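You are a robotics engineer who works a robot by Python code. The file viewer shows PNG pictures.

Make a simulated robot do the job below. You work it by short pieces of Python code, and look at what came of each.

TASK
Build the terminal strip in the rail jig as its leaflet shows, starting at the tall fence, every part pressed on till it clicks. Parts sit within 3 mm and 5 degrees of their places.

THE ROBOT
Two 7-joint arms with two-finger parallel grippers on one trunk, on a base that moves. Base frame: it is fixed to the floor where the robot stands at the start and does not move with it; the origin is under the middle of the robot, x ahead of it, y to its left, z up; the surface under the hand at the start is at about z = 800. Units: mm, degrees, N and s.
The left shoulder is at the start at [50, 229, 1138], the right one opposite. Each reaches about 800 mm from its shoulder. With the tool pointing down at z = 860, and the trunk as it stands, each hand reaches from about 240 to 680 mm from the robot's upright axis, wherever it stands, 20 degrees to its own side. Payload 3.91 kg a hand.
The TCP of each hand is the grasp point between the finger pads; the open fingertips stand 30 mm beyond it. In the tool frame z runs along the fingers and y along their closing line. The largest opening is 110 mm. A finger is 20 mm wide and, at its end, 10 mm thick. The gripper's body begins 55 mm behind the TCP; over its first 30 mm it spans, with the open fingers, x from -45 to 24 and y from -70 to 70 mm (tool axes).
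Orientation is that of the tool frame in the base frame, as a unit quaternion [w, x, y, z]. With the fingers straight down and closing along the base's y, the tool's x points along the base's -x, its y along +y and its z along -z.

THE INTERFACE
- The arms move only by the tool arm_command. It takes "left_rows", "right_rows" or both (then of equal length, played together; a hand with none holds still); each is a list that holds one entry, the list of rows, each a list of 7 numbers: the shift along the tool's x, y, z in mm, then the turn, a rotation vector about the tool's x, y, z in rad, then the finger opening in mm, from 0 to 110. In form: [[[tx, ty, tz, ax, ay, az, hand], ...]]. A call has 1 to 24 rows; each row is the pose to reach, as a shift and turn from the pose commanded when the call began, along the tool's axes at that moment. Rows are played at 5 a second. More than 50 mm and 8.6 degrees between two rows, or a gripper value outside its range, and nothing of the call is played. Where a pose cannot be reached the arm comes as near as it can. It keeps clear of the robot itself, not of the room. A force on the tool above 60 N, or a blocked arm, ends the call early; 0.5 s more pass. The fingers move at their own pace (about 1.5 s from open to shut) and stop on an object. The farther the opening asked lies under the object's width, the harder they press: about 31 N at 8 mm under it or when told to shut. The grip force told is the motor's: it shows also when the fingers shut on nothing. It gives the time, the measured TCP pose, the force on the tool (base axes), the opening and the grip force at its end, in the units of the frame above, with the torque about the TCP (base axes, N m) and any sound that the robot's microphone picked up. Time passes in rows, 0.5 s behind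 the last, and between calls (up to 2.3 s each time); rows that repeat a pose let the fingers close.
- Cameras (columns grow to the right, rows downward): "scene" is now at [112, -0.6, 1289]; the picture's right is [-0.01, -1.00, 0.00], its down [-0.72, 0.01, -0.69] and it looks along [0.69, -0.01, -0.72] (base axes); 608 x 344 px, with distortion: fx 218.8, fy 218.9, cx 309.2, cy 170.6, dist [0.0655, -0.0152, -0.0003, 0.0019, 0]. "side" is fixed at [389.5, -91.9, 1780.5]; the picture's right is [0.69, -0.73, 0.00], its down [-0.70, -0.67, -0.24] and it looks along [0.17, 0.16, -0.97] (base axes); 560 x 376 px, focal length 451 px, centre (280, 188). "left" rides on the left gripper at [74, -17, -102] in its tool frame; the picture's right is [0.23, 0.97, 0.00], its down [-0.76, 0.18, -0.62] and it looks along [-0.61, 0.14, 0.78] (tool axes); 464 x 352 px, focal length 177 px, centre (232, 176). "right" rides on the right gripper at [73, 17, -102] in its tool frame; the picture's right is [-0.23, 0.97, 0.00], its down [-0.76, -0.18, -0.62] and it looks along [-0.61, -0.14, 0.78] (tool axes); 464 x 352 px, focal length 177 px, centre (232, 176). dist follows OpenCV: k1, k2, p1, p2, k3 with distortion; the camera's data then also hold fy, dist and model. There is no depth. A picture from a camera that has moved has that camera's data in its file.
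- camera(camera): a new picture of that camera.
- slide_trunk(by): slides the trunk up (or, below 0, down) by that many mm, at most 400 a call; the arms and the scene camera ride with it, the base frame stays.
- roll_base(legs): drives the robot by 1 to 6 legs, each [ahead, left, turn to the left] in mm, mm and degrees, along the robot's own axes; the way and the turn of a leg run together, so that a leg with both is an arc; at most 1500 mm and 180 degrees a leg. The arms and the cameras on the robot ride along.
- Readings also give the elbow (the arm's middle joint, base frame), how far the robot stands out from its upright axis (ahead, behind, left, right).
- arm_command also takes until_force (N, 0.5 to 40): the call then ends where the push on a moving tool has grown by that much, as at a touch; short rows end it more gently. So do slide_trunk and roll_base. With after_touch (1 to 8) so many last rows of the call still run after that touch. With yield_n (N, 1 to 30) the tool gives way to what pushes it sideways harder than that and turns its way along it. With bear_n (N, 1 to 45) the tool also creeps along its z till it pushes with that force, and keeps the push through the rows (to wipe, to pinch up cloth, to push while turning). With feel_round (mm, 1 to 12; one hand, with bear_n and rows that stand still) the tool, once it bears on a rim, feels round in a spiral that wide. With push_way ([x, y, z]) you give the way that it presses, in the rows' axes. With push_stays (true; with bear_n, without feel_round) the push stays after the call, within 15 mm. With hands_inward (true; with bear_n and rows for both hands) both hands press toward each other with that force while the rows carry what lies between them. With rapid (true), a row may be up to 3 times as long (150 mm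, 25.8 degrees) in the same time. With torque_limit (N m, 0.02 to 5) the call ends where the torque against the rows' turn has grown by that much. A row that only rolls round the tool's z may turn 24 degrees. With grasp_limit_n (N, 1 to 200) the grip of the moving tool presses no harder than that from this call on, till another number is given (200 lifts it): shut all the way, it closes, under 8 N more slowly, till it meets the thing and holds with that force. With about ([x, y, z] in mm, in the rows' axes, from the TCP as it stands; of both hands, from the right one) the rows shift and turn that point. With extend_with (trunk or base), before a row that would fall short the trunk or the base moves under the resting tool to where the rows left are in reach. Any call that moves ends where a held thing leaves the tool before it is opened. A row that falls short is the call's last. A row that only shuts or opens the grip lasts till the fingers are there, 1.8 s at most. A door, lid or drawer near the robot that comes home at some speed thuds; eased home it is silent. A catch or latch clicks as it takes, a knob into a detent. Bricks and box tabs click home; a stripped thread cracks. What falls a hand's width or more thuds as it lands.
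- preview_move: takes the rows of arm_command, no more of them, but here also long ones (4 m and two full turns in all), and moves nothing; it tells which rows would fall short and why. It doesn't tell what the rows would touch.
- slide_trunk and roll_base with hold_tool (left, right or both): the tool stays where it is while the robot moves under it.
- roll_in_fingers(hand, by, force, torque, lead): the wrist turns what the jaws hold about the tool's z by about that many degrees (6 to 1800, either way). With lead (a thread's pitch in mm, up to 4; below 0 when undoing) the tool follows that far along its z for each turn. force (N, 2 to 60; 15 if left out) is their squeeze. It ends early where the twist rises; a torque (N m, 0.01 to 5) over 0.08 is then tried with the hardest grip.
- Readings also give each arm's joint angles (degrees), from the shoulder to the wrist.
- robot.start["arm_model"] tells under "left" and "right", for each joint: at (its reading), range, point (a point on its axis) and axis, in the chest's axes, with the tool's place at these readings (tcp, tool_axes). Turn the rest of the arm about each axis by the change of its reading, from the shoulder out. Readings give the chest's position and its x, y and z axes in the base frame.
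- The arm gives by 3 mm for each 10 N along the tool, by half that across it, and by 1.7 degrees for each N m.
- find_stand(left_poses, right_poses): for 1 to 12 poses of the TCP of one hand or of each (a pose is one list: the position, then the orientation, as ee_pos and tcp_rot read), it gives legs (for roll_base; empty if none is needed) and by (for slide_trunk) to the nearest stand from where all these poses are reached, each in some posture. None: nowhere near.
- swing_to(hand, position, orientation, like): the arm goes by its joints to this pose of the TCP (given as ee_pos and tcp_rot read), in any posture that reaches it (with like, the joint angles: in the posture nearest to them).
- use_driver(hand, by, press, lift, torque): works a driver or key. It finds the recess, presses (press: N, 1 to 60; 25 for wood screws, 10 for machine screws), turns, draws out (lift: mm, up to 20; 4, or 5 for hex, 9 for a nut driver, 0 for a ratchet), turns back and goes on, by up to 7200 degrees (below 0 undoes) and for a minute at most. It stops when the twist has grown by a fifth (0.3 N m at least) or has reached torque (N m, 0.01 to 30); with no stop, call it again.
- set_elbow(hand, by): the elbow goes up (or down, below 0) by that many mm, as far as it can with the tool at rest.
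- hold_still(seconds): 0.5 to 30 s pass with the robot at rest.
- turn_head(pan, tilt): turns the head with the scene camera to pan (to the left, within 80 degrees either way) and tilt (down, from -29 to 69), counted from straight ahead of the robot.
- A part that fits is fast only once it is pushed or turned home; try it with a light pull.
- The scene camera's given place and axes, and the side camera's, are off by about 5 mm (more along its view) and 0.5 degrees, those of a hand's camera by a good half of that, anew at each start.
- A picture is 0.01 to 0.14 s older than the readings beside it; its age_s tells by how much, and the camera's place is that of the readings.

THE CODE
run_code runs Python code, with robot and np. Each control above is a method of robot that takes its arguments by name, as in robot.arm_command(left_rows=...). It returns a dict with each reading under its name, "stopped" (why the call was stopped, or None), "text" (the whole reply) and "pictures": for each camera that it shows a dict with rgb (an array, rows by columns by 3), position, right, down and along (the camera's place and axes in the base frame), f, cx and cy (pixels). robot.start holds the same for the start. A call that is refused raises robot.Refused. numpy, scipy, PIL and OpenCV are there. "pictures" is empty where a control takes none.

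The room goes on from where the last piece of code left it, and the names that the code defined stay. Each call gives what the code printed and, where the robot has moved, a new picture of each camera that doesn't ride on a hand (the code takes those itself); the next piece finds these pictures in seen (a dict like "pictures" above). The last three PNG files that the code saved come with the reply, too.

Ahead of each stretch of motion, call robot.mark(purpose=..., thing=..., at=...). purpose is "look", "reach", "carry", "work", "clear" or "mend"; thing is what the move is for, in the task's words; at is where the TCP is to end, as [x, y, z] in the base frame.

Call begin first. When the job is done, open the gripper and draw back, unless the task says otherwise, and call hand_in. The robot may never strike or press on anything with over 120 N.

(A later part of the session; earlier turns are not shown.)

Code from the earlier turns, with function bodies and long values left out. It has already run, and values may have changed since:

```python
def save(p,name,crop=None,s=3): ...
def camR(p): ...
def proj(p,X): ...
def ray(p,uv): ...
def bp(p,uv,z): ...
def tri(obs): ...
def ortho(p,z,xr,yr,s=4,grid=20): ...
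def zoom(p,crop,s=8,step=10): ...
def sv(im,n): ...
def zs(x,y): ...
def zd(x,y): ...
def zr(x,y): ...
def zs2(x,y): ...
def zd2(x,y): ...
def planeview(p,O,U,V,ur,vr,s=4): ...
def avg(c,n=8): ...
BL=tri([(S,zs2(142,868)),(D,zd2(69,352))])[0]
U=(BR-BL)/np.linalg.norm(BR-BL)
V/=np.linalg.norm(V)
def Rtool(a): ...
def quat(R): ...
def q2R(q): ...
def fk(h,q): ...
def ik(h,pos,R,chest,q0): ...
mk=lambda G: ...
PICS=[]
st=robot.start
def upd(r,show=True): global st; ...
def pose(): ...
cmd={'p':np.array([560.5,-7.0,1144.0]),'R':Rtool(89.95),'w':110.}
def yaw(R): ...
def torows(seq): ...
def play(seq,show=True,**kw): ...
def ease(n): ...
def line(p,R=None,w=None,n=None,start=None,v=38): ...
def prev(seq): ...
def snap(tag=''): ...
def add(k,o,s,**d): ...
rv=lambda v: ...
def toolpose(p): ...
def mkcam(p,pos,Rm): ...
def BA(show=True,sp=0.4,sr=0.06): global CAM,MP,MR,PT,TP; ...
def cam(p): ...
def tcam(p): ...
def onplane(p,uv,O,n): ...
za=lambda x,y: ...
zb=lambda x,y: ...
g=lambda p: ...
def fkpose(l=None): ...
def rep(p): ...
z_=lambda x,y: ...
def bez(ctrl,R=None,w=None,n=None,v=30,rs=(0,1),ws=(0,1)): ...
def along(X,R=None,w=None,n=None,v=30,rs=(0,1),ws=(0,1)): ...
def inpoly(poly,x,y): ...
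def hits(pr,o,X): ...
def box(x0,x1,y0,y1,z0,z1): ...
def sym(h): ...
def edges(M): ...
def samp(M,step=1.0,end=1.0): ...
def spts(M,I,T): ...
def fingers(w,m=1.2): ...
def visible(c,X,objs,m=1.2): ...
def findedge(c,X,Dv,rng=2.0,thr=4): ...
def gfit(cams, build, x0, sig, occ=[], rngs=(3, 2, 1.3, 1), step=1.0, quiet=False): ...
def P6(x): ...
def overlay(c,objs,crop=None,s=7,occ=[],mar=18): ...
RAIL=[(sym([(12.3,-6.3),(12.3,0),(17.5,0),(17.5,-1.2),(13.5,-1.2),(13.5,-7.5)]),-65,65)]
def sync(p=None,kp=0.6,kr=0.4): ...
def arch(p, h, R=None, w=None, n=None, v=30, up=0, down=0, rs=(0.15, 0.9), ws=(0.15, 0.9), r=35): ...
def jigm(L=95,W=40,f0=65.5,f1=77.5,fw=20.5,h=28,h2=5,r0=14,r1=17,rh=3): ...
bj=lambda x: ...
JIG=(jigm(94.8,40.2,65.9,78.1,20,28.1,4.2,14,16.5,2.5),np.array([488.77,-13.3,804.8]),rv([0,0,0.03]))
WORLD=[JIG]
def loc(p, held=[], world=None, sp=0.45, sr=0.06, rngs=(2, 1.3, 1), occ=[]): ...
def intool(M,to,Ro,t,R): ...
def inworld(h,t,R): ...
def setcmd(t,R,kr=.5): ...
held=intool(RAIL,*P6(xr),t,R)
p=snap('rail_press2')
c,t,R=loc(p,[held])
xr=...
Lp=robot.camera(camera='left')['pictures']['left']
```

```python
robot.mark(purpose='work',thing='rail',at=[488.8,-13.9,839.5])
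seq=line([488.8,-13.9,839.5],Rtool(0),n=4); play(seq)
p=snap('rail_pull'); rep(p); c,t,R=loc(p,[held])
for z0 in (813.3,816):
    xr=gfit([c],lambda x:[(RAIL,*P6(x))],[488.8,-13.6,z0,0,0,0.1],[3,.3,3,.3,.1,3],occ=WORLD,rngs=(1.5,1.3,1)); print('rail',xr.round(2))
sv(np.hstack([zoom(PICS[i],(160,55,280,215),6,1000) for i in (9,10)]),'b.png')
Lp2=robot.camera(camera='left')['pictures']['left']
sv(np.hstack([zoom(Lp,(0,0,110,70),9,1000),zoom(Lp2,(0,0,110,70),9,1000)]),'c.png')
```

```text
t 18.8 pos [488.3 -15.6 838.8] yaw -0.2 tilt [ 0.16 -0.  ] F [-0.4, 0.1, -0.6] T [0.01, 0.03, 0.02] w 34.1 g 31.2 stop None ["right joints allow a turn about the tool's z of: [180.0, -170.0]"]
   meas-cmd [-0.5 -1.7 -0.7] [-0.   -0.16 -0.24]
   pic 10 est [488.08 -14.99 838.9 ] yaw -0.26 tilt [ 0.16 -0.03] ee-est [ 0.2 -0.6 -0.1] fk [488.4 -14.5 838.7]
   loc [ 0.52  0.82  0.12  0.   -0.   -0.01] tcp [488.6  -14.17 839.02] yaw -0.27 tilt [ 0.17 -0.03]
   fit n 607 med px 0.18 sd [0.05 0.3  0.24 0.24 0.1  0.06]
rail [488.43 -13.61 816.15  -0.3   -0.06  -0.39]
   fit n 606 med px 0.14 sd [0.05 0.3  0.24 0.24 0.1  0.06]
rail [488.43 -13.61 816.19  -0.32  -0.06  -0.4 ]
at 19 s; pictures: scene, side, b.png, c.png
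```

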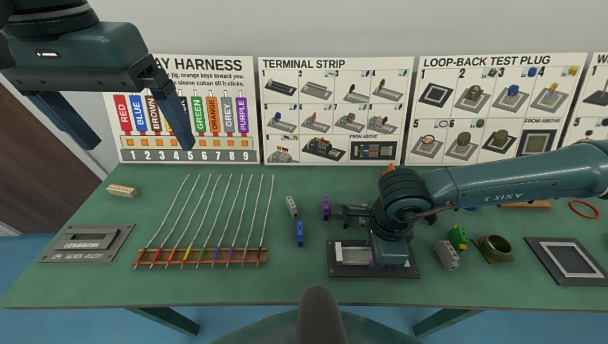

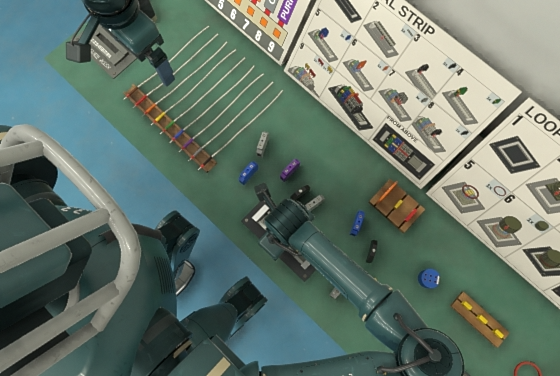

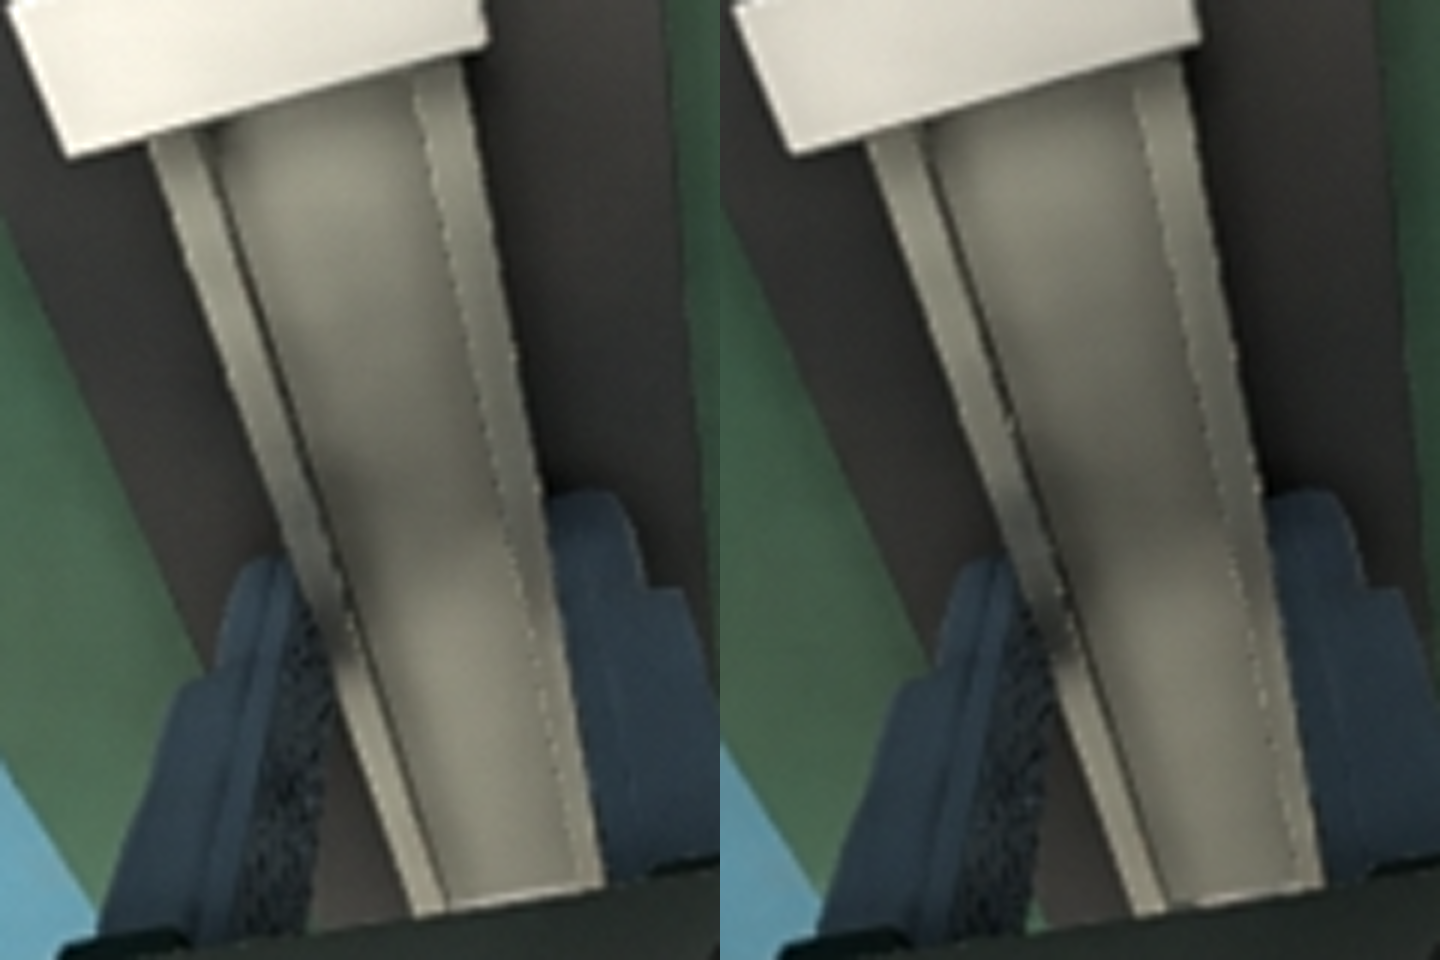

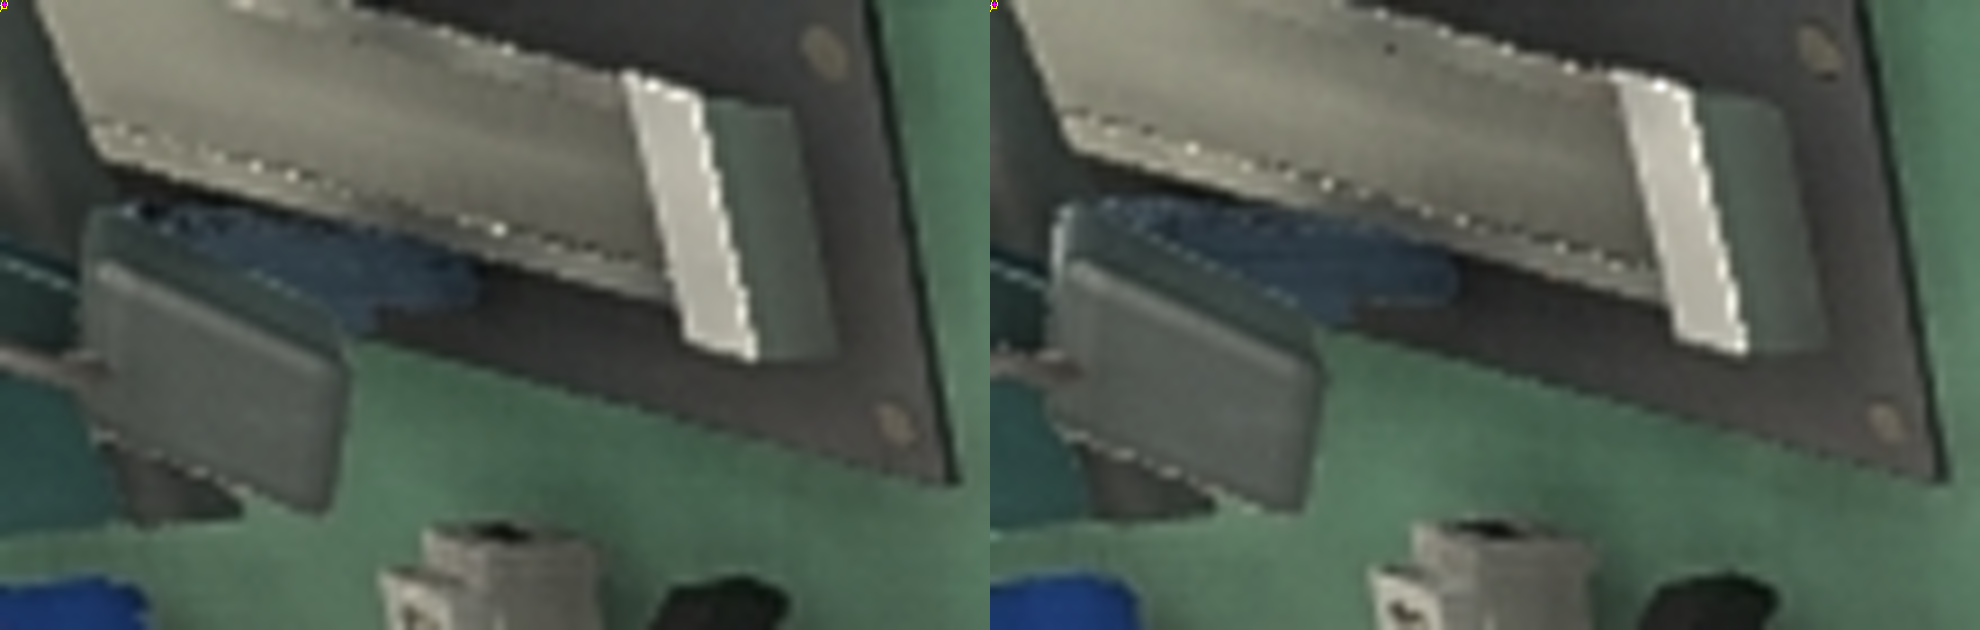

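```python
held=intool(RAIL,*P6(xr),t,R); setcmd(t,R,.5)
robot.mark(purpose='work',thing='rail',at=[488.75,-13.85,836])
s1=line([488.75,-13.85,848],Rtool(0.05),n=3); s2=line([488.75,-13.85,834],n=7,start=s1[-1]); play(s1+s2)
p=snap('rail_press3'); rep(p); c,t,R=loc(p,[held])
xr=gfit([c],lambda x:[(RAIL,*P6(x))],[*inworld(held,t,R)[1],0,0,0.],[3,.3,3,.3,.1,3],occ=WORLD,rngs=(1.5,1.3,1)); print('rail',xr.round(2))
```

```text
t 21.2 pos [488.3 -12.4 835.4] yaw 0.2 tilt [-0.08  0.08] F [-1.0, -0.3, 3.7] T [-0.07, 0.01, -0.02] w 34.1 g 31.4 stop None ["right joints allow a turn about the tool's z of: [180.0, -170.0]"]
   meas-cmd [-0.4  1.4  1.4] [0.08 0.08 0.11]
   pic 11 est [488.39 -13.09 835.82] yaw 0.14 tilt [-0.    0.04] ee-est [-0.1  0.7 -0.4] fk [488.6 -13.8 835.6]
   loc [ 0.35 -0.32  0.24  0.   -0.   -0.  ] tcp [488.73 -13.41 836.07] yaw 0.14 tilt [0.   0.04]
   fit n 600 med px 0.13 sd [0.05 0.3  0.23 0.23 0.1  0.06]
rail [488.49 -12.82 813.33  -0.27  -0.06   0.03]
at 21 s; pictures: scene, side
```

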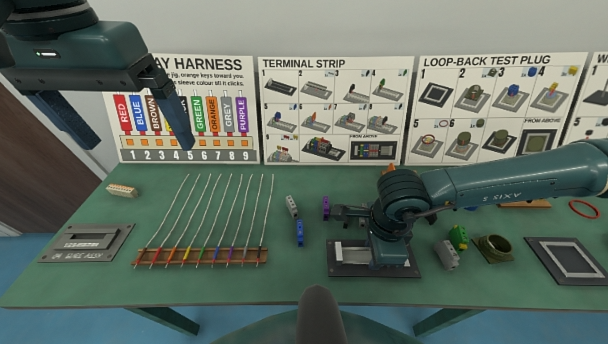

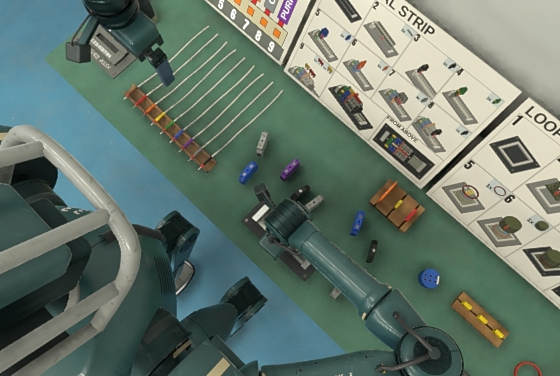

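```python
def chain(*segs):
    out=[]; s=None
    for kw in segs:
        out+=line(start=s,**kw); s=out[-1]
    return out
robot.mark(purpose='work',thing='rail',at=[488.6,-13.6,843])
p0=cmd['p'].copy()
seq=chain(dict(p=p0,w=41),dict(p=[488.6,-13.8,848],n=3),dict(p=[488.6,-13.8,847],w=23,n=2),dict(p=[488.6,-13.8,830],n=6))
play(seq)
p=snap('rail_press4'); rep(p); c,t,R=loc(p,occ=[(RAIL,*P6(xr))])
xr=gfit([c],lambda x:[(RAIL,*P6(x))],[488.6,-13.2,812.8,0,0,0.],[3,.3,3,.3,.1,3],occ=WORLD,rngs=(1.5,1.3,1)); print('rail',xr.round(2))
sv(overlay(c,WORLD+[(RAIL,*P6(xr))],s=5,mar=10),'a.png')
```

```text
t 24.6 pos [488.5 -16.2 842.4] yaw 0.2 tilt [ 0.24 -0.08] F [-3.7, -5.2, 30.0] T [-0.09, 0.19, 0.07] w 22.8 g 0.1 stop None ["right joints allow a turn about the tool's z of: [180.0, -170.0]"]
   meas-cmd [-0.1 -2.4 12.4] [-0.08 -0.24  0.19]
   pic 12 est [488.55 -15.06 843.01] yaw 0.24 tilt [ 0.28 -0.08] ee-est [-0.  -1.1 -0.6] fk [488.  -13.5 843.1]
   loc [-0.02  0.37  0.27  0.01  0.   -0.  ] tcp [488.53 -14.69 843.29] yaw 0.23 tilt [ 0.27 -0.07]
   fit n 409 med px 0.18 sd [0.05 0.27 0.22 0.18 0.1  0.06]
rail [489.   -13.3  812.65  -0.21  -0.04   0.3 ]
at 25 s; pictures: scene, side, a.png
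```

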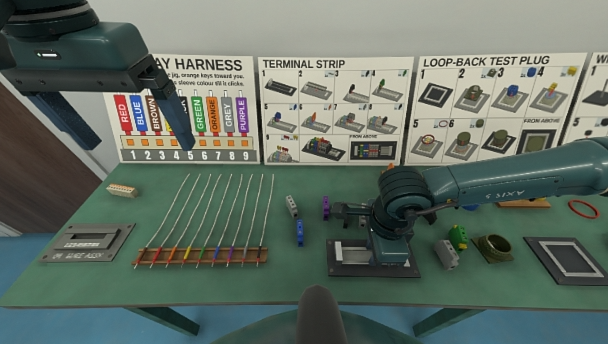

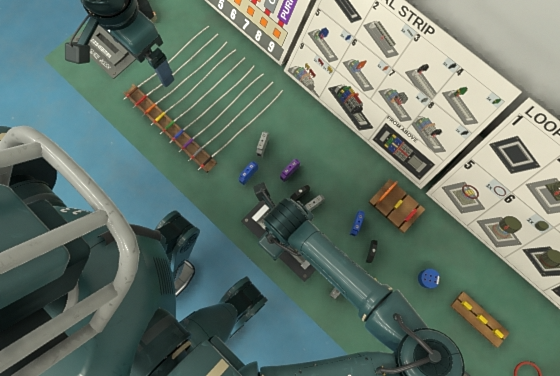

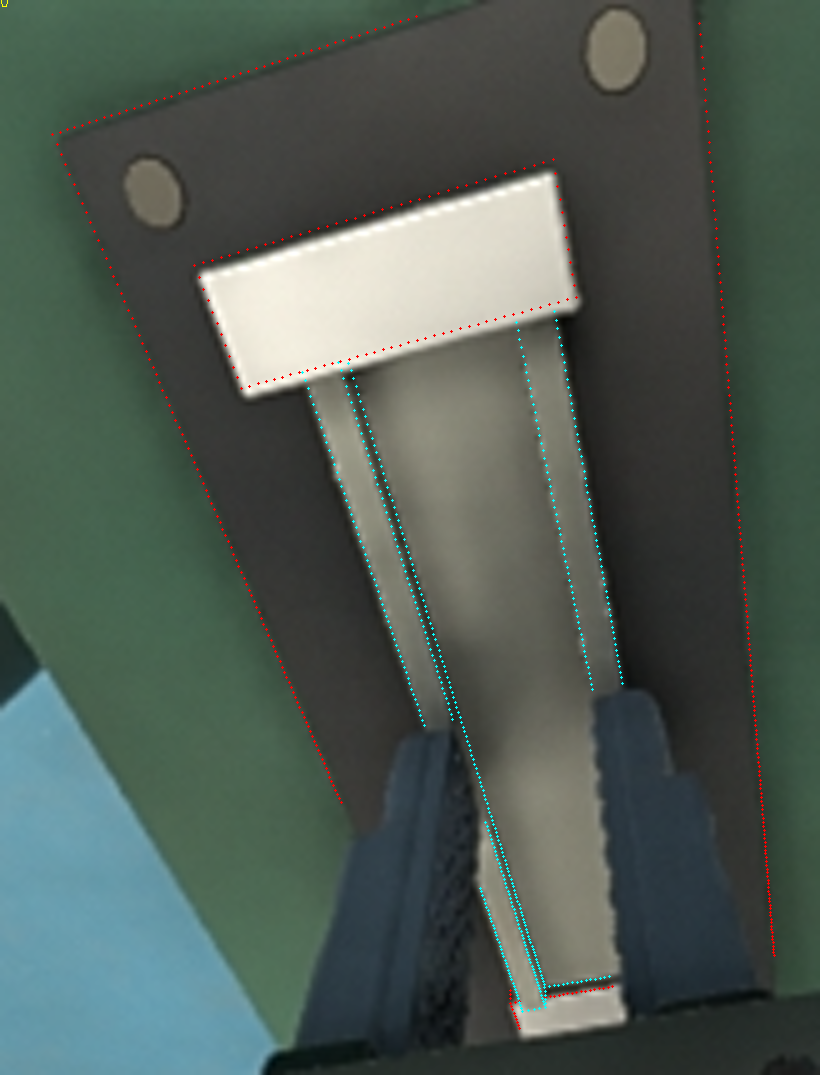

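```python
c,t,R=loc(PICS[12],occ=[(RAIL,*P6(xr))],rngs=(4,2,1.3,1),sp=.8)
xr=gfit([c],lambda x:[(RAIL,*P6(x))],[488.6,-13.,813.3,0,0,0.],[3,1,.1,.05,.05,3],occ=WORLD,rngs=(1.5,1.3,1)); print('rail',xr.round(2))
C12=c
sv(np.vstack([zoom(PICS[6],(285,45,385,140),9,1000)]),'a.png')
sv(zoom(PICS[12],(300,45,430,175),8,1000),'b.png')
def blk(l=26,u=19,s=12,H=46,ch=40,fi=17.8,fo=24,t=6): return [(sym([(u,0),(u,-s),(l,-s),(l,-ch),(fo,-H),(fi,-H),(fi,-ch)]),-t,t)]
def P4(x): return np.array(x[:3]),rv([0,0,x[3]])
bb=lambda x:[(blk(*x[8:]),*P4(x[:4])),(blk(*x[8:]),*P4(x[4:8]))]
xb=gfit([CAM[2],CAM[3],CAM[6],C12],bb,[605.1,165.3,845.8,25.5,581.2,-10,845.8,-9,26,19,12,46,41,18,24.5,6],[2,2,2,3]*2+[2,2,2,2,2,2,2,.5],rngs=(3,2,1.3,1)); print(xb.round(2))
def hs(ims):
    H=max(i.shape[0] for i in ims); return np.hstack([np.pad(i,((0,H-i.shape[0]),(0,4),(0,0))) for i in ims])
sv(hs([overlay(CAM[3],bb(xb)[:1],s=9,mar=8),overlay(C12,bb(xb)[1:],s=9,mar=8)]),'c.png')
```

```text
loc [ 0.02  1.23  0.44 -0.    0.   -0.  ] tcp [488.57 -13.83 843.45] yaw 0.23 tilt [ 0.27 -0.09]
   fit n 405 med px 0.18 sd [0.04 0.24 0.09 0.05 0.05 0.05]
rail [489.1  -12.39 813.24  -0.01  -0.02   0.29]
   fit n 1237 med px 0.12 sd [0.24 0.04 0.21 0.08 0.16 0.16 0.25 0.1  0.07 0.06 0.08 0.42 0.13 0.2
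 0.3  0.02]
[604.81 165.19 845.66  25.44 581.84  -9.9  846.26 -10.27  26.03  18.84
  11.94  45.45  41.65  18.17  23.88   5.98]
at 25 s; pictures: a.png, b.png, c.png
```

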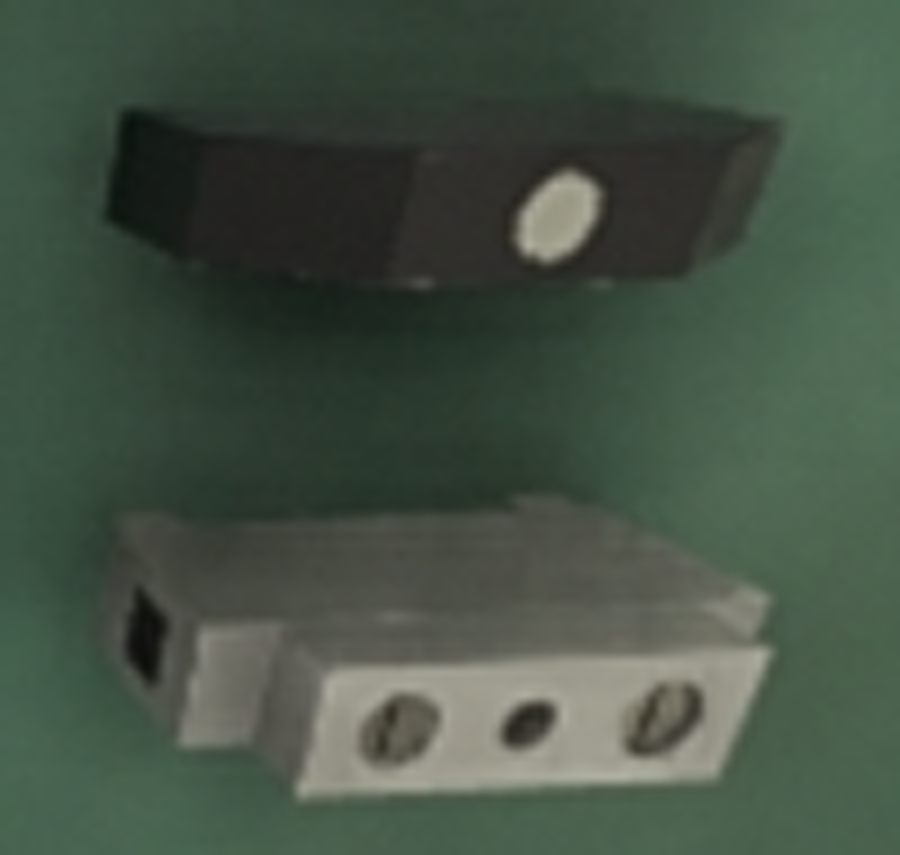

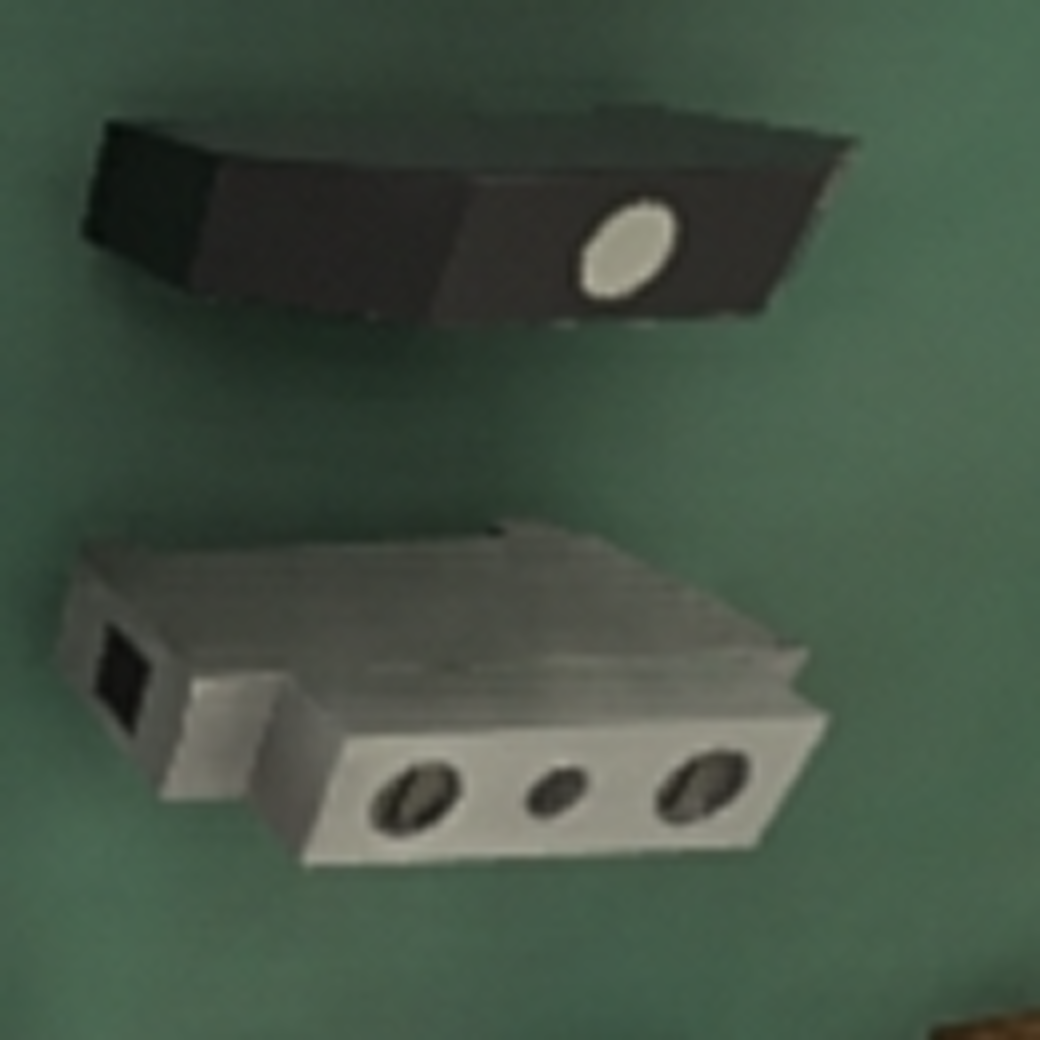

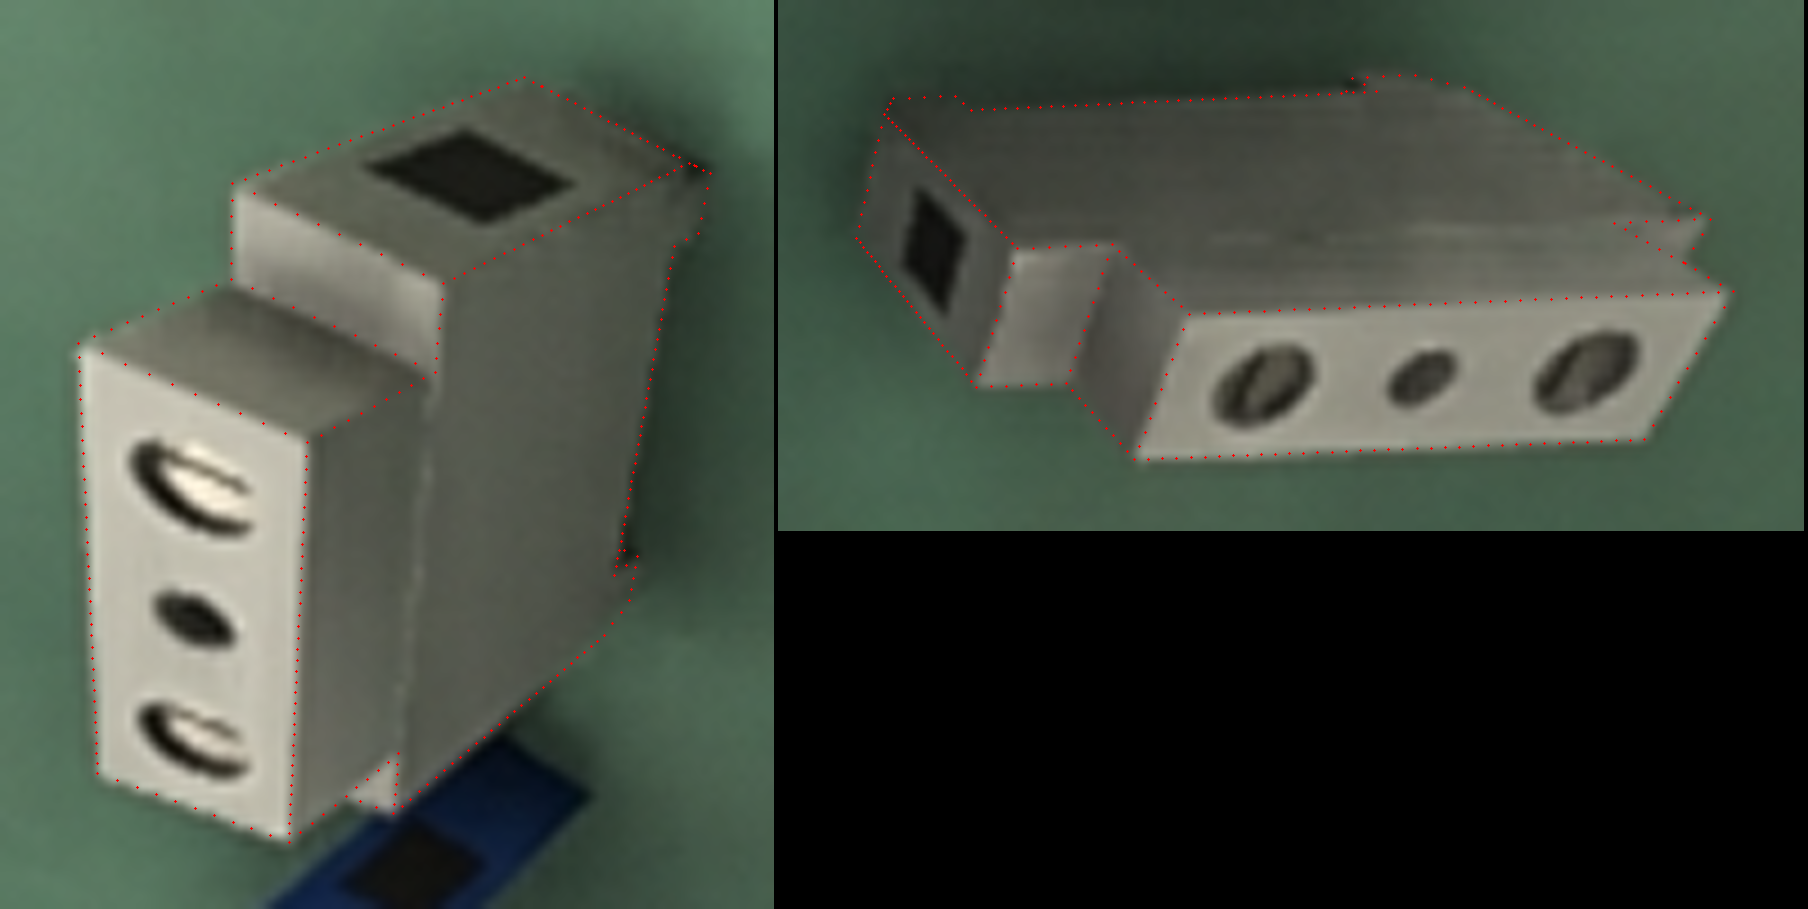

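```python
BLK=[(sym([(18.9,0),(18.9,-12),(26,-12),(26,-41.8),(24,-41.8),(24,-46.5),(18.1,-46.5),(18.1,-41.8)]),-6,6)]
z6=lambda x,y:np.array([285+x/9,45+y/9]); z12=lambda x,y:np.array([300+x/8,45+y/8])
print(tri([(CAM[6],z6(558,216)),(C12,z12(628,249)),(CAM[1],np.array([125+1006/8,731/8]))]))
for cc,zz,L in [(CAM[6],z6,[(418,150),(730,143),(690,277),(386,287),(205,138),(124,107),(783,118)]),(C12,z12,[(474,176),(838,168),(763,316),(428,325),(221,155),(106,120),(860,138)])]:
    top=np.array([bp(cc,zz(*xy),835.8) for xy in L[:4]]); d=top[1]+top[2]-top[0]-top[3]; a=np.degrees(np.arctan2(d[1],d[0])); Rb=rv([0,0,a]); Ob=top.mean(0); print(a,Ob,((top-Ob)@Rb).round(1))
    for xy in L[4:]: print(xy,((onplane(cc,zz(*xy),top[0],Rb[:,1])-Ob)@Rb).round(1))
def stop(u=12,l=24,s=14,H=37,t=4.75): return [(sym([(u,0),(l,-s),(l,-H),(18.1,-H),(18.1,-H+5)]),-t,t)]
bs=lambda x:[(stop(*x[4:]),*P4(x[:4]))]
xs=gfit([CAM[6],C12],bs,[582.2,28.8,835.8,-12,12,24,14,37,4.75],[2,2,1,3,2,2,3,1,.5],rngs=(3,2,1.3,1)); print(xs.round(2))
sv(hs([overlay(CAM[6],bs(xs),s=9,mar=8),overlay(C12,bs(xs),s=9,mar=8)]),'c.png')
```

```text
(array([582.514269  ,  28.87184641, 837.26984039]), [array([-0.1,  0.3]), array([-0.2,  0.1]), array([0.1, 0.1])])
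-11.493789964932294 [583.10064632  28.72718015 835.8       ] [[-12.3   4.7   0. ]
 [ 11.7   4.6   0. ]
 [ 12.5  -4.6   0. ]
 [-11.9  -4.7   0. ]]
(205, 138) [-24.9   4.7 -12.1]
(124, 107) [-23.6   4.7 -39.8]
(783, 118) [ 24.5   4.7 -14.4]
-11.6411371233777 [583.38727102  28.50974248 835.8       ] [[-12.6   4.7   0. ]
 [ 12.4   4.6   0. ]
 [ 12.3  -4.6   0. ]
 [-12.   -4.7   0. ]]
(221, 155) [-24.2   4.7 -13.9]
(106, 120) [-24.    4.7 -39.1]
(860, 138) [ 24.8   4.7 -14.3]
   fit n 504 med px 0.11 sd [0.33 0.15 0.52 0.08 0.12 0.14 0.21 0.42 0.03]
[582.94  28.82 836.35 -11.6   12.17  23.97  13.96  38.31   4.71]
at 25 s; pictures: c.png
```

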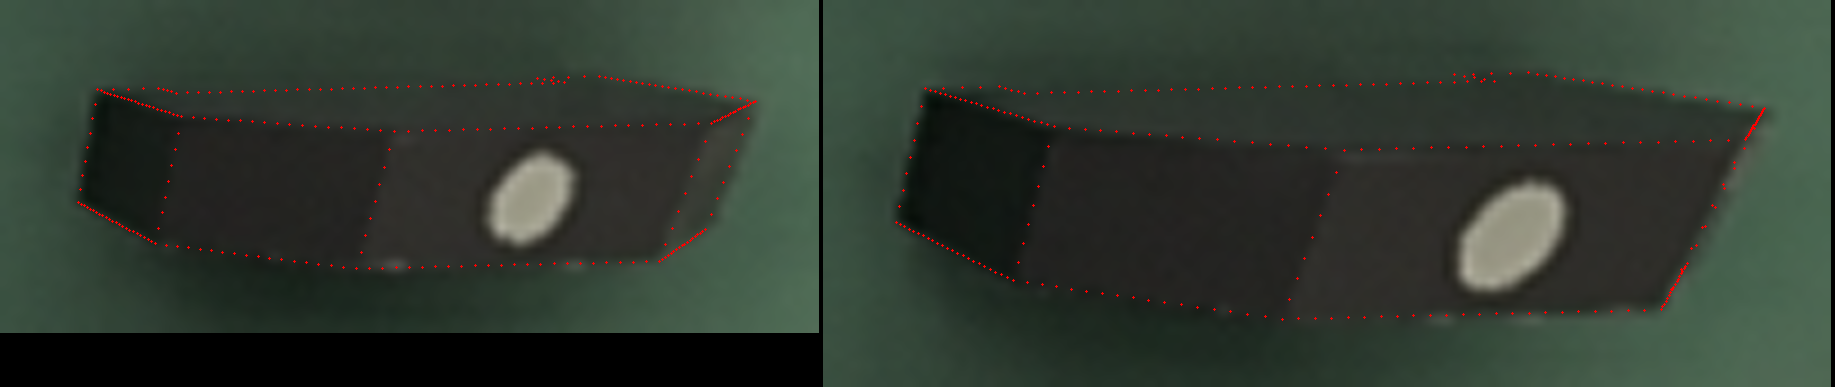

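```python
STOP=stop(12.1,24,14,37,4.75)
RAILW=(RAIL,np.array([489.0,-12.5,813.3]),rv([0,0,.2]))
robot.mark(purpose='reach',thing='black end stop',at=[582.9,28.8,839.3])
seq=arch([582.9,28.8,884],892,Rtool(-11.6),64,up=35,v=22); play(seq)
p=snap('black1_hover'); rep(p); c=cam(p)
xo=gfit([c],lambda x:[(STOP,*P4(x))],[582.9,28.8,836.3,-11.6],[3,3,.4,3]); print(xo.round(2))
sv(overlay(c,[(STOP,*P4(xo)),JIG,RAILW],crop=(60,20,330,230),s=5),'a.png')
sv(hs([planeview(cam(PICS[i]),BL+[-2,0,9],U,V,(130,440),(0,110),5).transpose(1,0,2) for i in (2,4,5)]),'b.png')
```

```text
t 26.8 pos [584.1  26.9 883.4] yaw -11.4 tilt [-0.09 -0.07] F [-0.1, 0.4, 0.1] T [-0.01, -0.01, -0.01] w 63.9 g 0.0 stop None ["right joints allow a turn about the tool's z of: [170.0, -160.0]"]
   meas-cmd [ 1.2 -1.9 -0.6] [-0.07  0.09  0.15]
   pic 13 est [583.99  27.73 883.79] yaw -11.50 tilt [-0.12 -0.09] ee-est [ 0.1 -0.8 -0.4] fk [584.9  29.  884.9]
   fit n 225 med px 0.12 sd [0.09 0.14 0.3  0.29]
[582.16  28.68 835.96 -11.43]
at 27 s; pictures: scene, side, a.png, b.png
```

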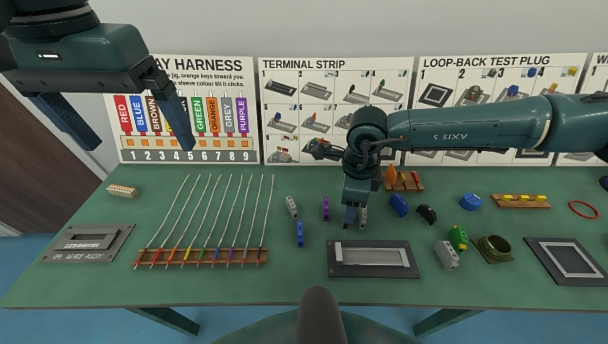

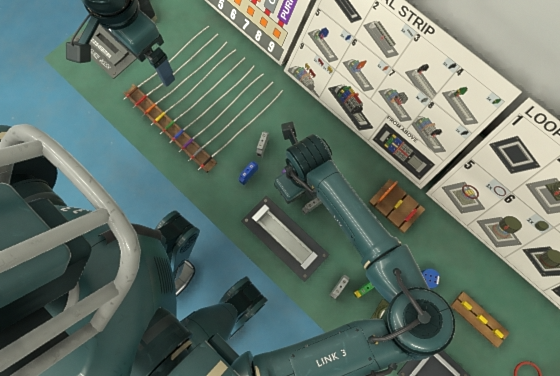

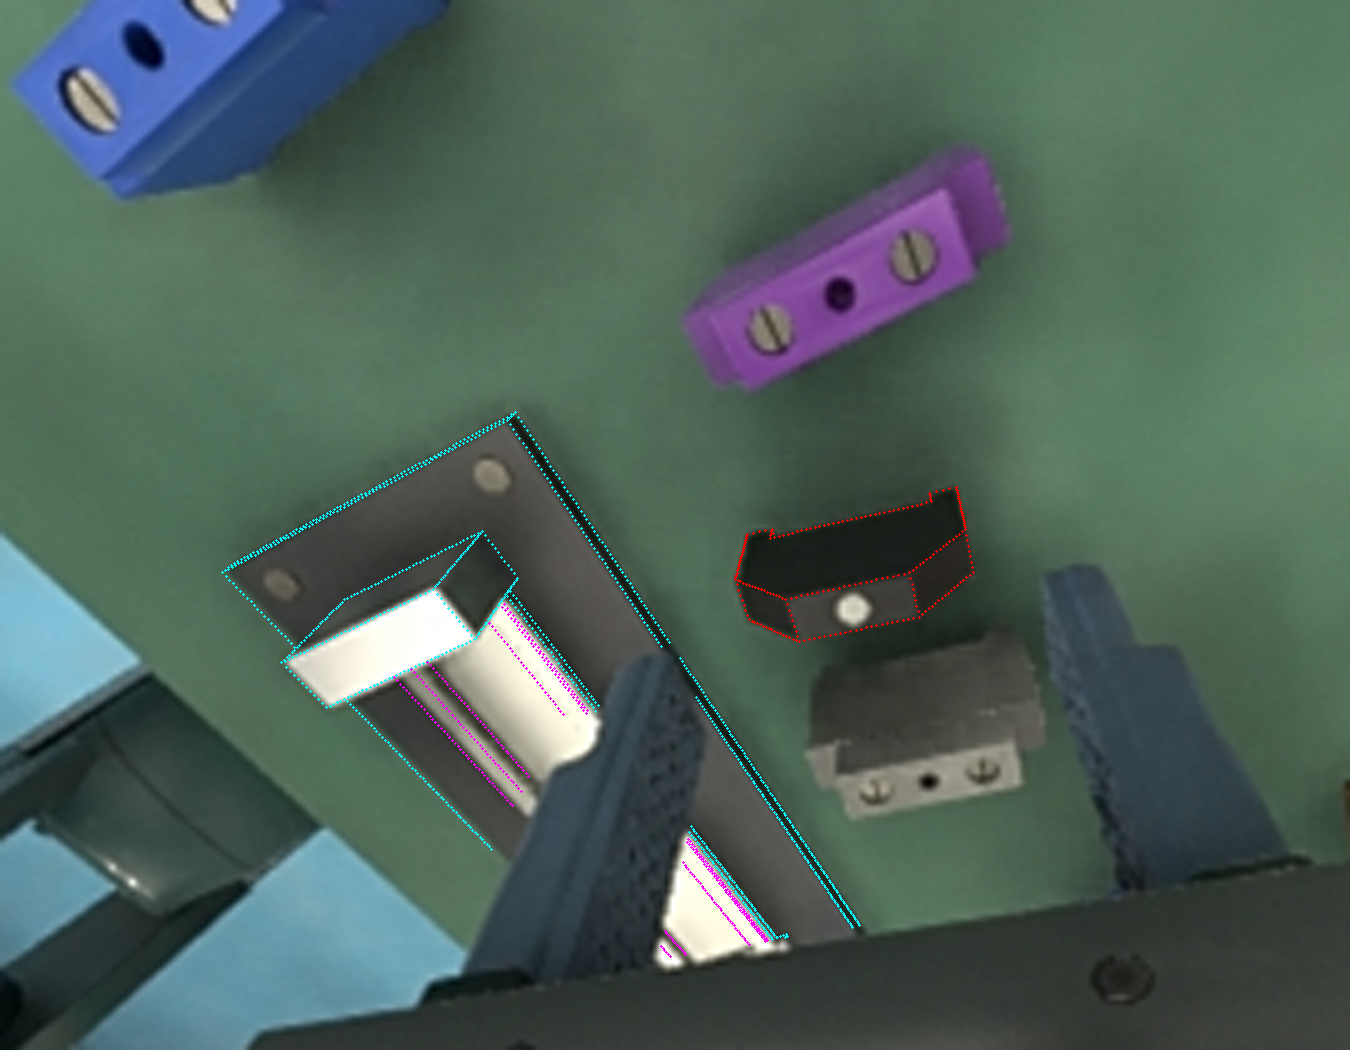

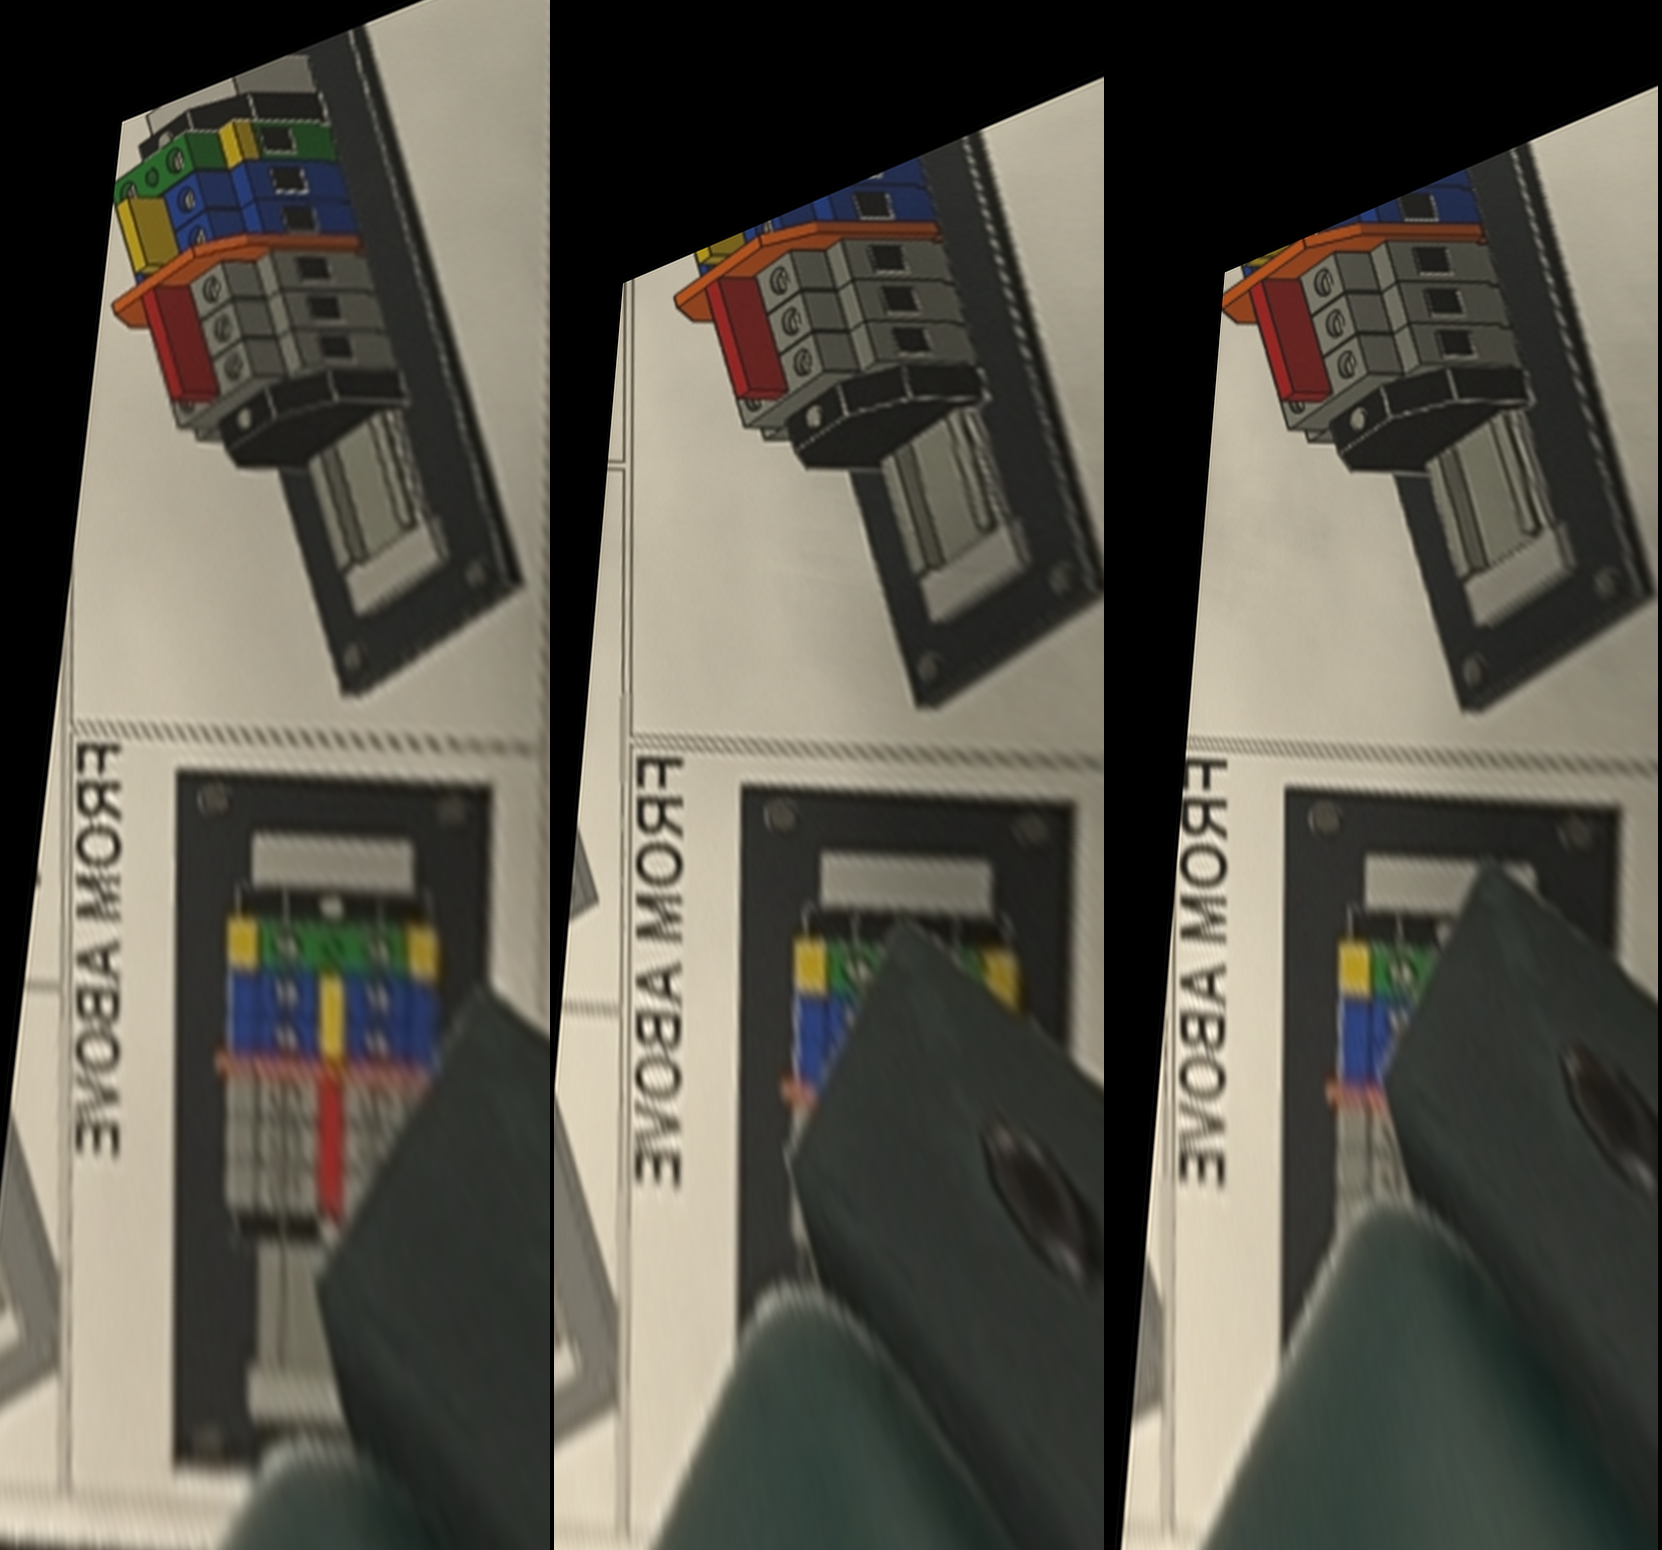

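```python
def Pt(x):  # x,y,z,yaw, roll about the part's long axis, pitch about its thickness axis
    return np.array(x[:3]),rv([0,0,x[3]])@rv([x[4],x[5],0])
def grasp_pose(xo,off,depth):
    R=Rtool(xo[3]); return np.array(xo[:3])-off*R[:,0]+[0,0,30-depth],R
def descend(M,xo,off,depth,w,tag,occ=[]):
    sync(kp=.8,kr=.5); g,R=grasp_pose(xo,off,depth); play(line(g,R,w,n=5))
    p=snap(tag); c=cam(p); x=gfit([c],lambda x:[(M,*P4(x))],xo,[3,3,.4,3],occ=occ); t,R=toolpose(p)
    print('   part',x.round(2),'in tool',((x[:3]-t)@R).round(2),'dyaw %.2f'%(x[3]-yaw(R))); sv(overlay(c,[(M,*P4(x))],crop=(170,90,310,215),s=6),'a.png'); return x
xo=descend(STOP,xo,0,27,58,'black1_down')
```

```text
t 28.2 pos [581.9  27.9 839.4] yaw -11.4 tilt [-0.18 -0.15] F [-0.2, -0.2, 0.7] T [-0.02, 0.01, 0.04] w 57.7 g 0.1 stop None ["right joints allow a turn about the tool's z of: [170.0, -170.0]"]
   meas-cmd [-0.3 -0.8  0.4] [-0.15  0.18 -0.01]
   fit n 226 med px 0.12 sd [0.08 0.16 0.24 0.32]
   part [581.12  28.08 836.25 -11.53] in tool [-0.51 -0.5   2.86] dyaw -0.07
at 28 s; pictures: scene, side, a.png
```

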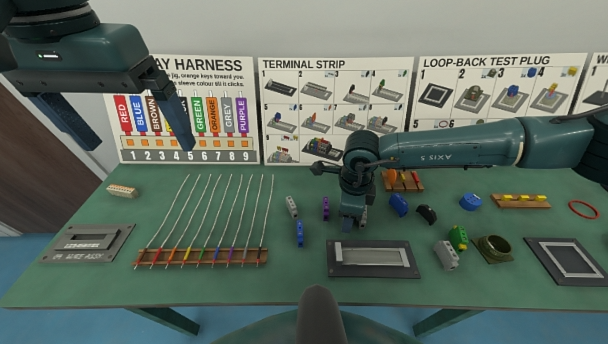

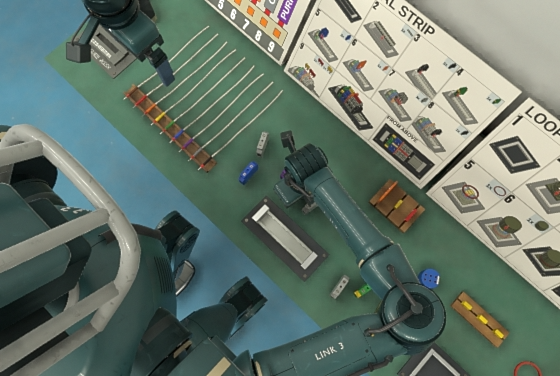

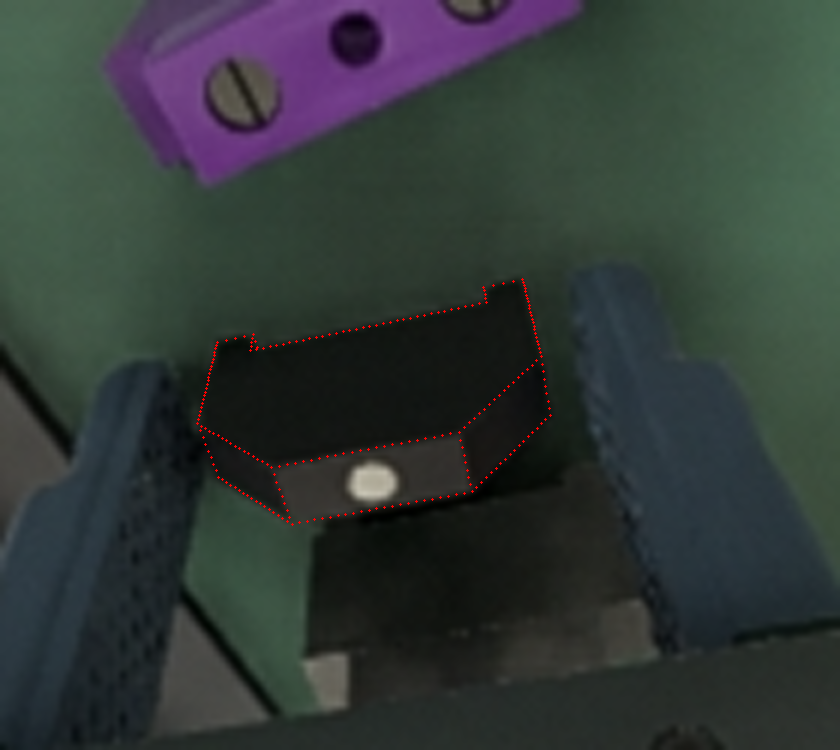

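```python
def grip(M,xo,w,tag,occ=[]):
    global held
    play([(cmd['p'],cmd['R'],w)])
    p=snap(tag); c=cam(p); x=gfit([c],lambda x:[(M,*P4(x))],xo,[3,3,.4,3],occ=occ); t,R=toolpose(p)
    held=intool(M,*P4(x),t,R); print('   part',x.round(2),'in tool',held[1].round(2),'dyaw %.2f'%(x[3]-yaw(R))); return x
def pyaw(R): return np.degrees(np.arctan2(R[1,0],R[0,0]))
def check(tag,s=6,crop=(160,40,310,215),rngs=(4,2,1.3,1)):
    global c,t,R,xh
    p=snap(tag); c,t,R=loc(p,[held],sp=.7,rngs=rngs); M,to,Ro=inworld(held,t,R)
    xh=gfit([c],lambda x:[(M,to+x[:3],rv(x[3:])@Ro)],np.zeros(6),[1,1,1,1,1,1],occ=WORLD,rngs=(2,1.3,1),quiet=True)
    print('   held at',to.round(2),'yaw %.2f'%pyaw(Ro),'lean',np.degrees(Ro[:2,2]).round(2),'refit',xh.round(2))
    sv(overlay(c,[(M,to,Ro)]+WORLD,crop=crop,s=s),'a.png')
WORLD=[JIG,RAILW]
xo=grip(STOP,xo,34,'black1_grip')
assert 44<st['right_grip_width']<49
sync()
robot.mark(purpose='carry',thing='black end stop',at=[489,47.5,848])
seq=arch([489,45.0-held[1][0],857.5],892,Rtool(0.1),up=15,down=18,v=20); play(seq)
check('black1_over')
```

```text
t 28.8 pos [581.9  27.9 839.4] yaw -11.4 tilt [-0.18 -0.15] F [-0.5, 0.0, 0.0] T [-0.03, -0.01, -0.01] w 46.9 g 31.0 stop None ['right_mean force: [0.07, -0.05, -0.07]', "right joints allow a turn about the tool's z of: [170.0, -170.0]"]
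   meas-cmd [-0.3 -0.8  0.4] [-0.15  0.18 -0.01]
   fit n 164 med px 0.13 sd [0.12 0.18 0.28 0.34]
   part [581.47  28.29 836.58 -11.96] in tool [-0.18 -0.21  2.48] dyaw -0.51
t 30.9 pos [487.4  46.2 858.2] yaw -0.1 tilt [0.08 0.08] F [0.9, 0.0, -0.4] T [0.0, -0.01, 0.0] w 46.9 g 30.9 stop None ["right joints allow a turn about the tool's z of: [170.0, -180.0]"]
   meas-cmd [-1.6  1.   0.7] [ 0.08 -0.08 -0.18]
   loc [-0.43  0.2   0.   -0.    0.   -0.01] tcp [487.48  47.31 858.71] yaw -0.10 tilt [0.08 0.05]
   held at [487.28  47.13 856.23] yaw -0.60 lean [-0.18 -0.2 ] refit [-0.01 -0.06 -0.06  0.06  0.61 -0.04]
at 31 s; pictures: scene, side, a.png
```

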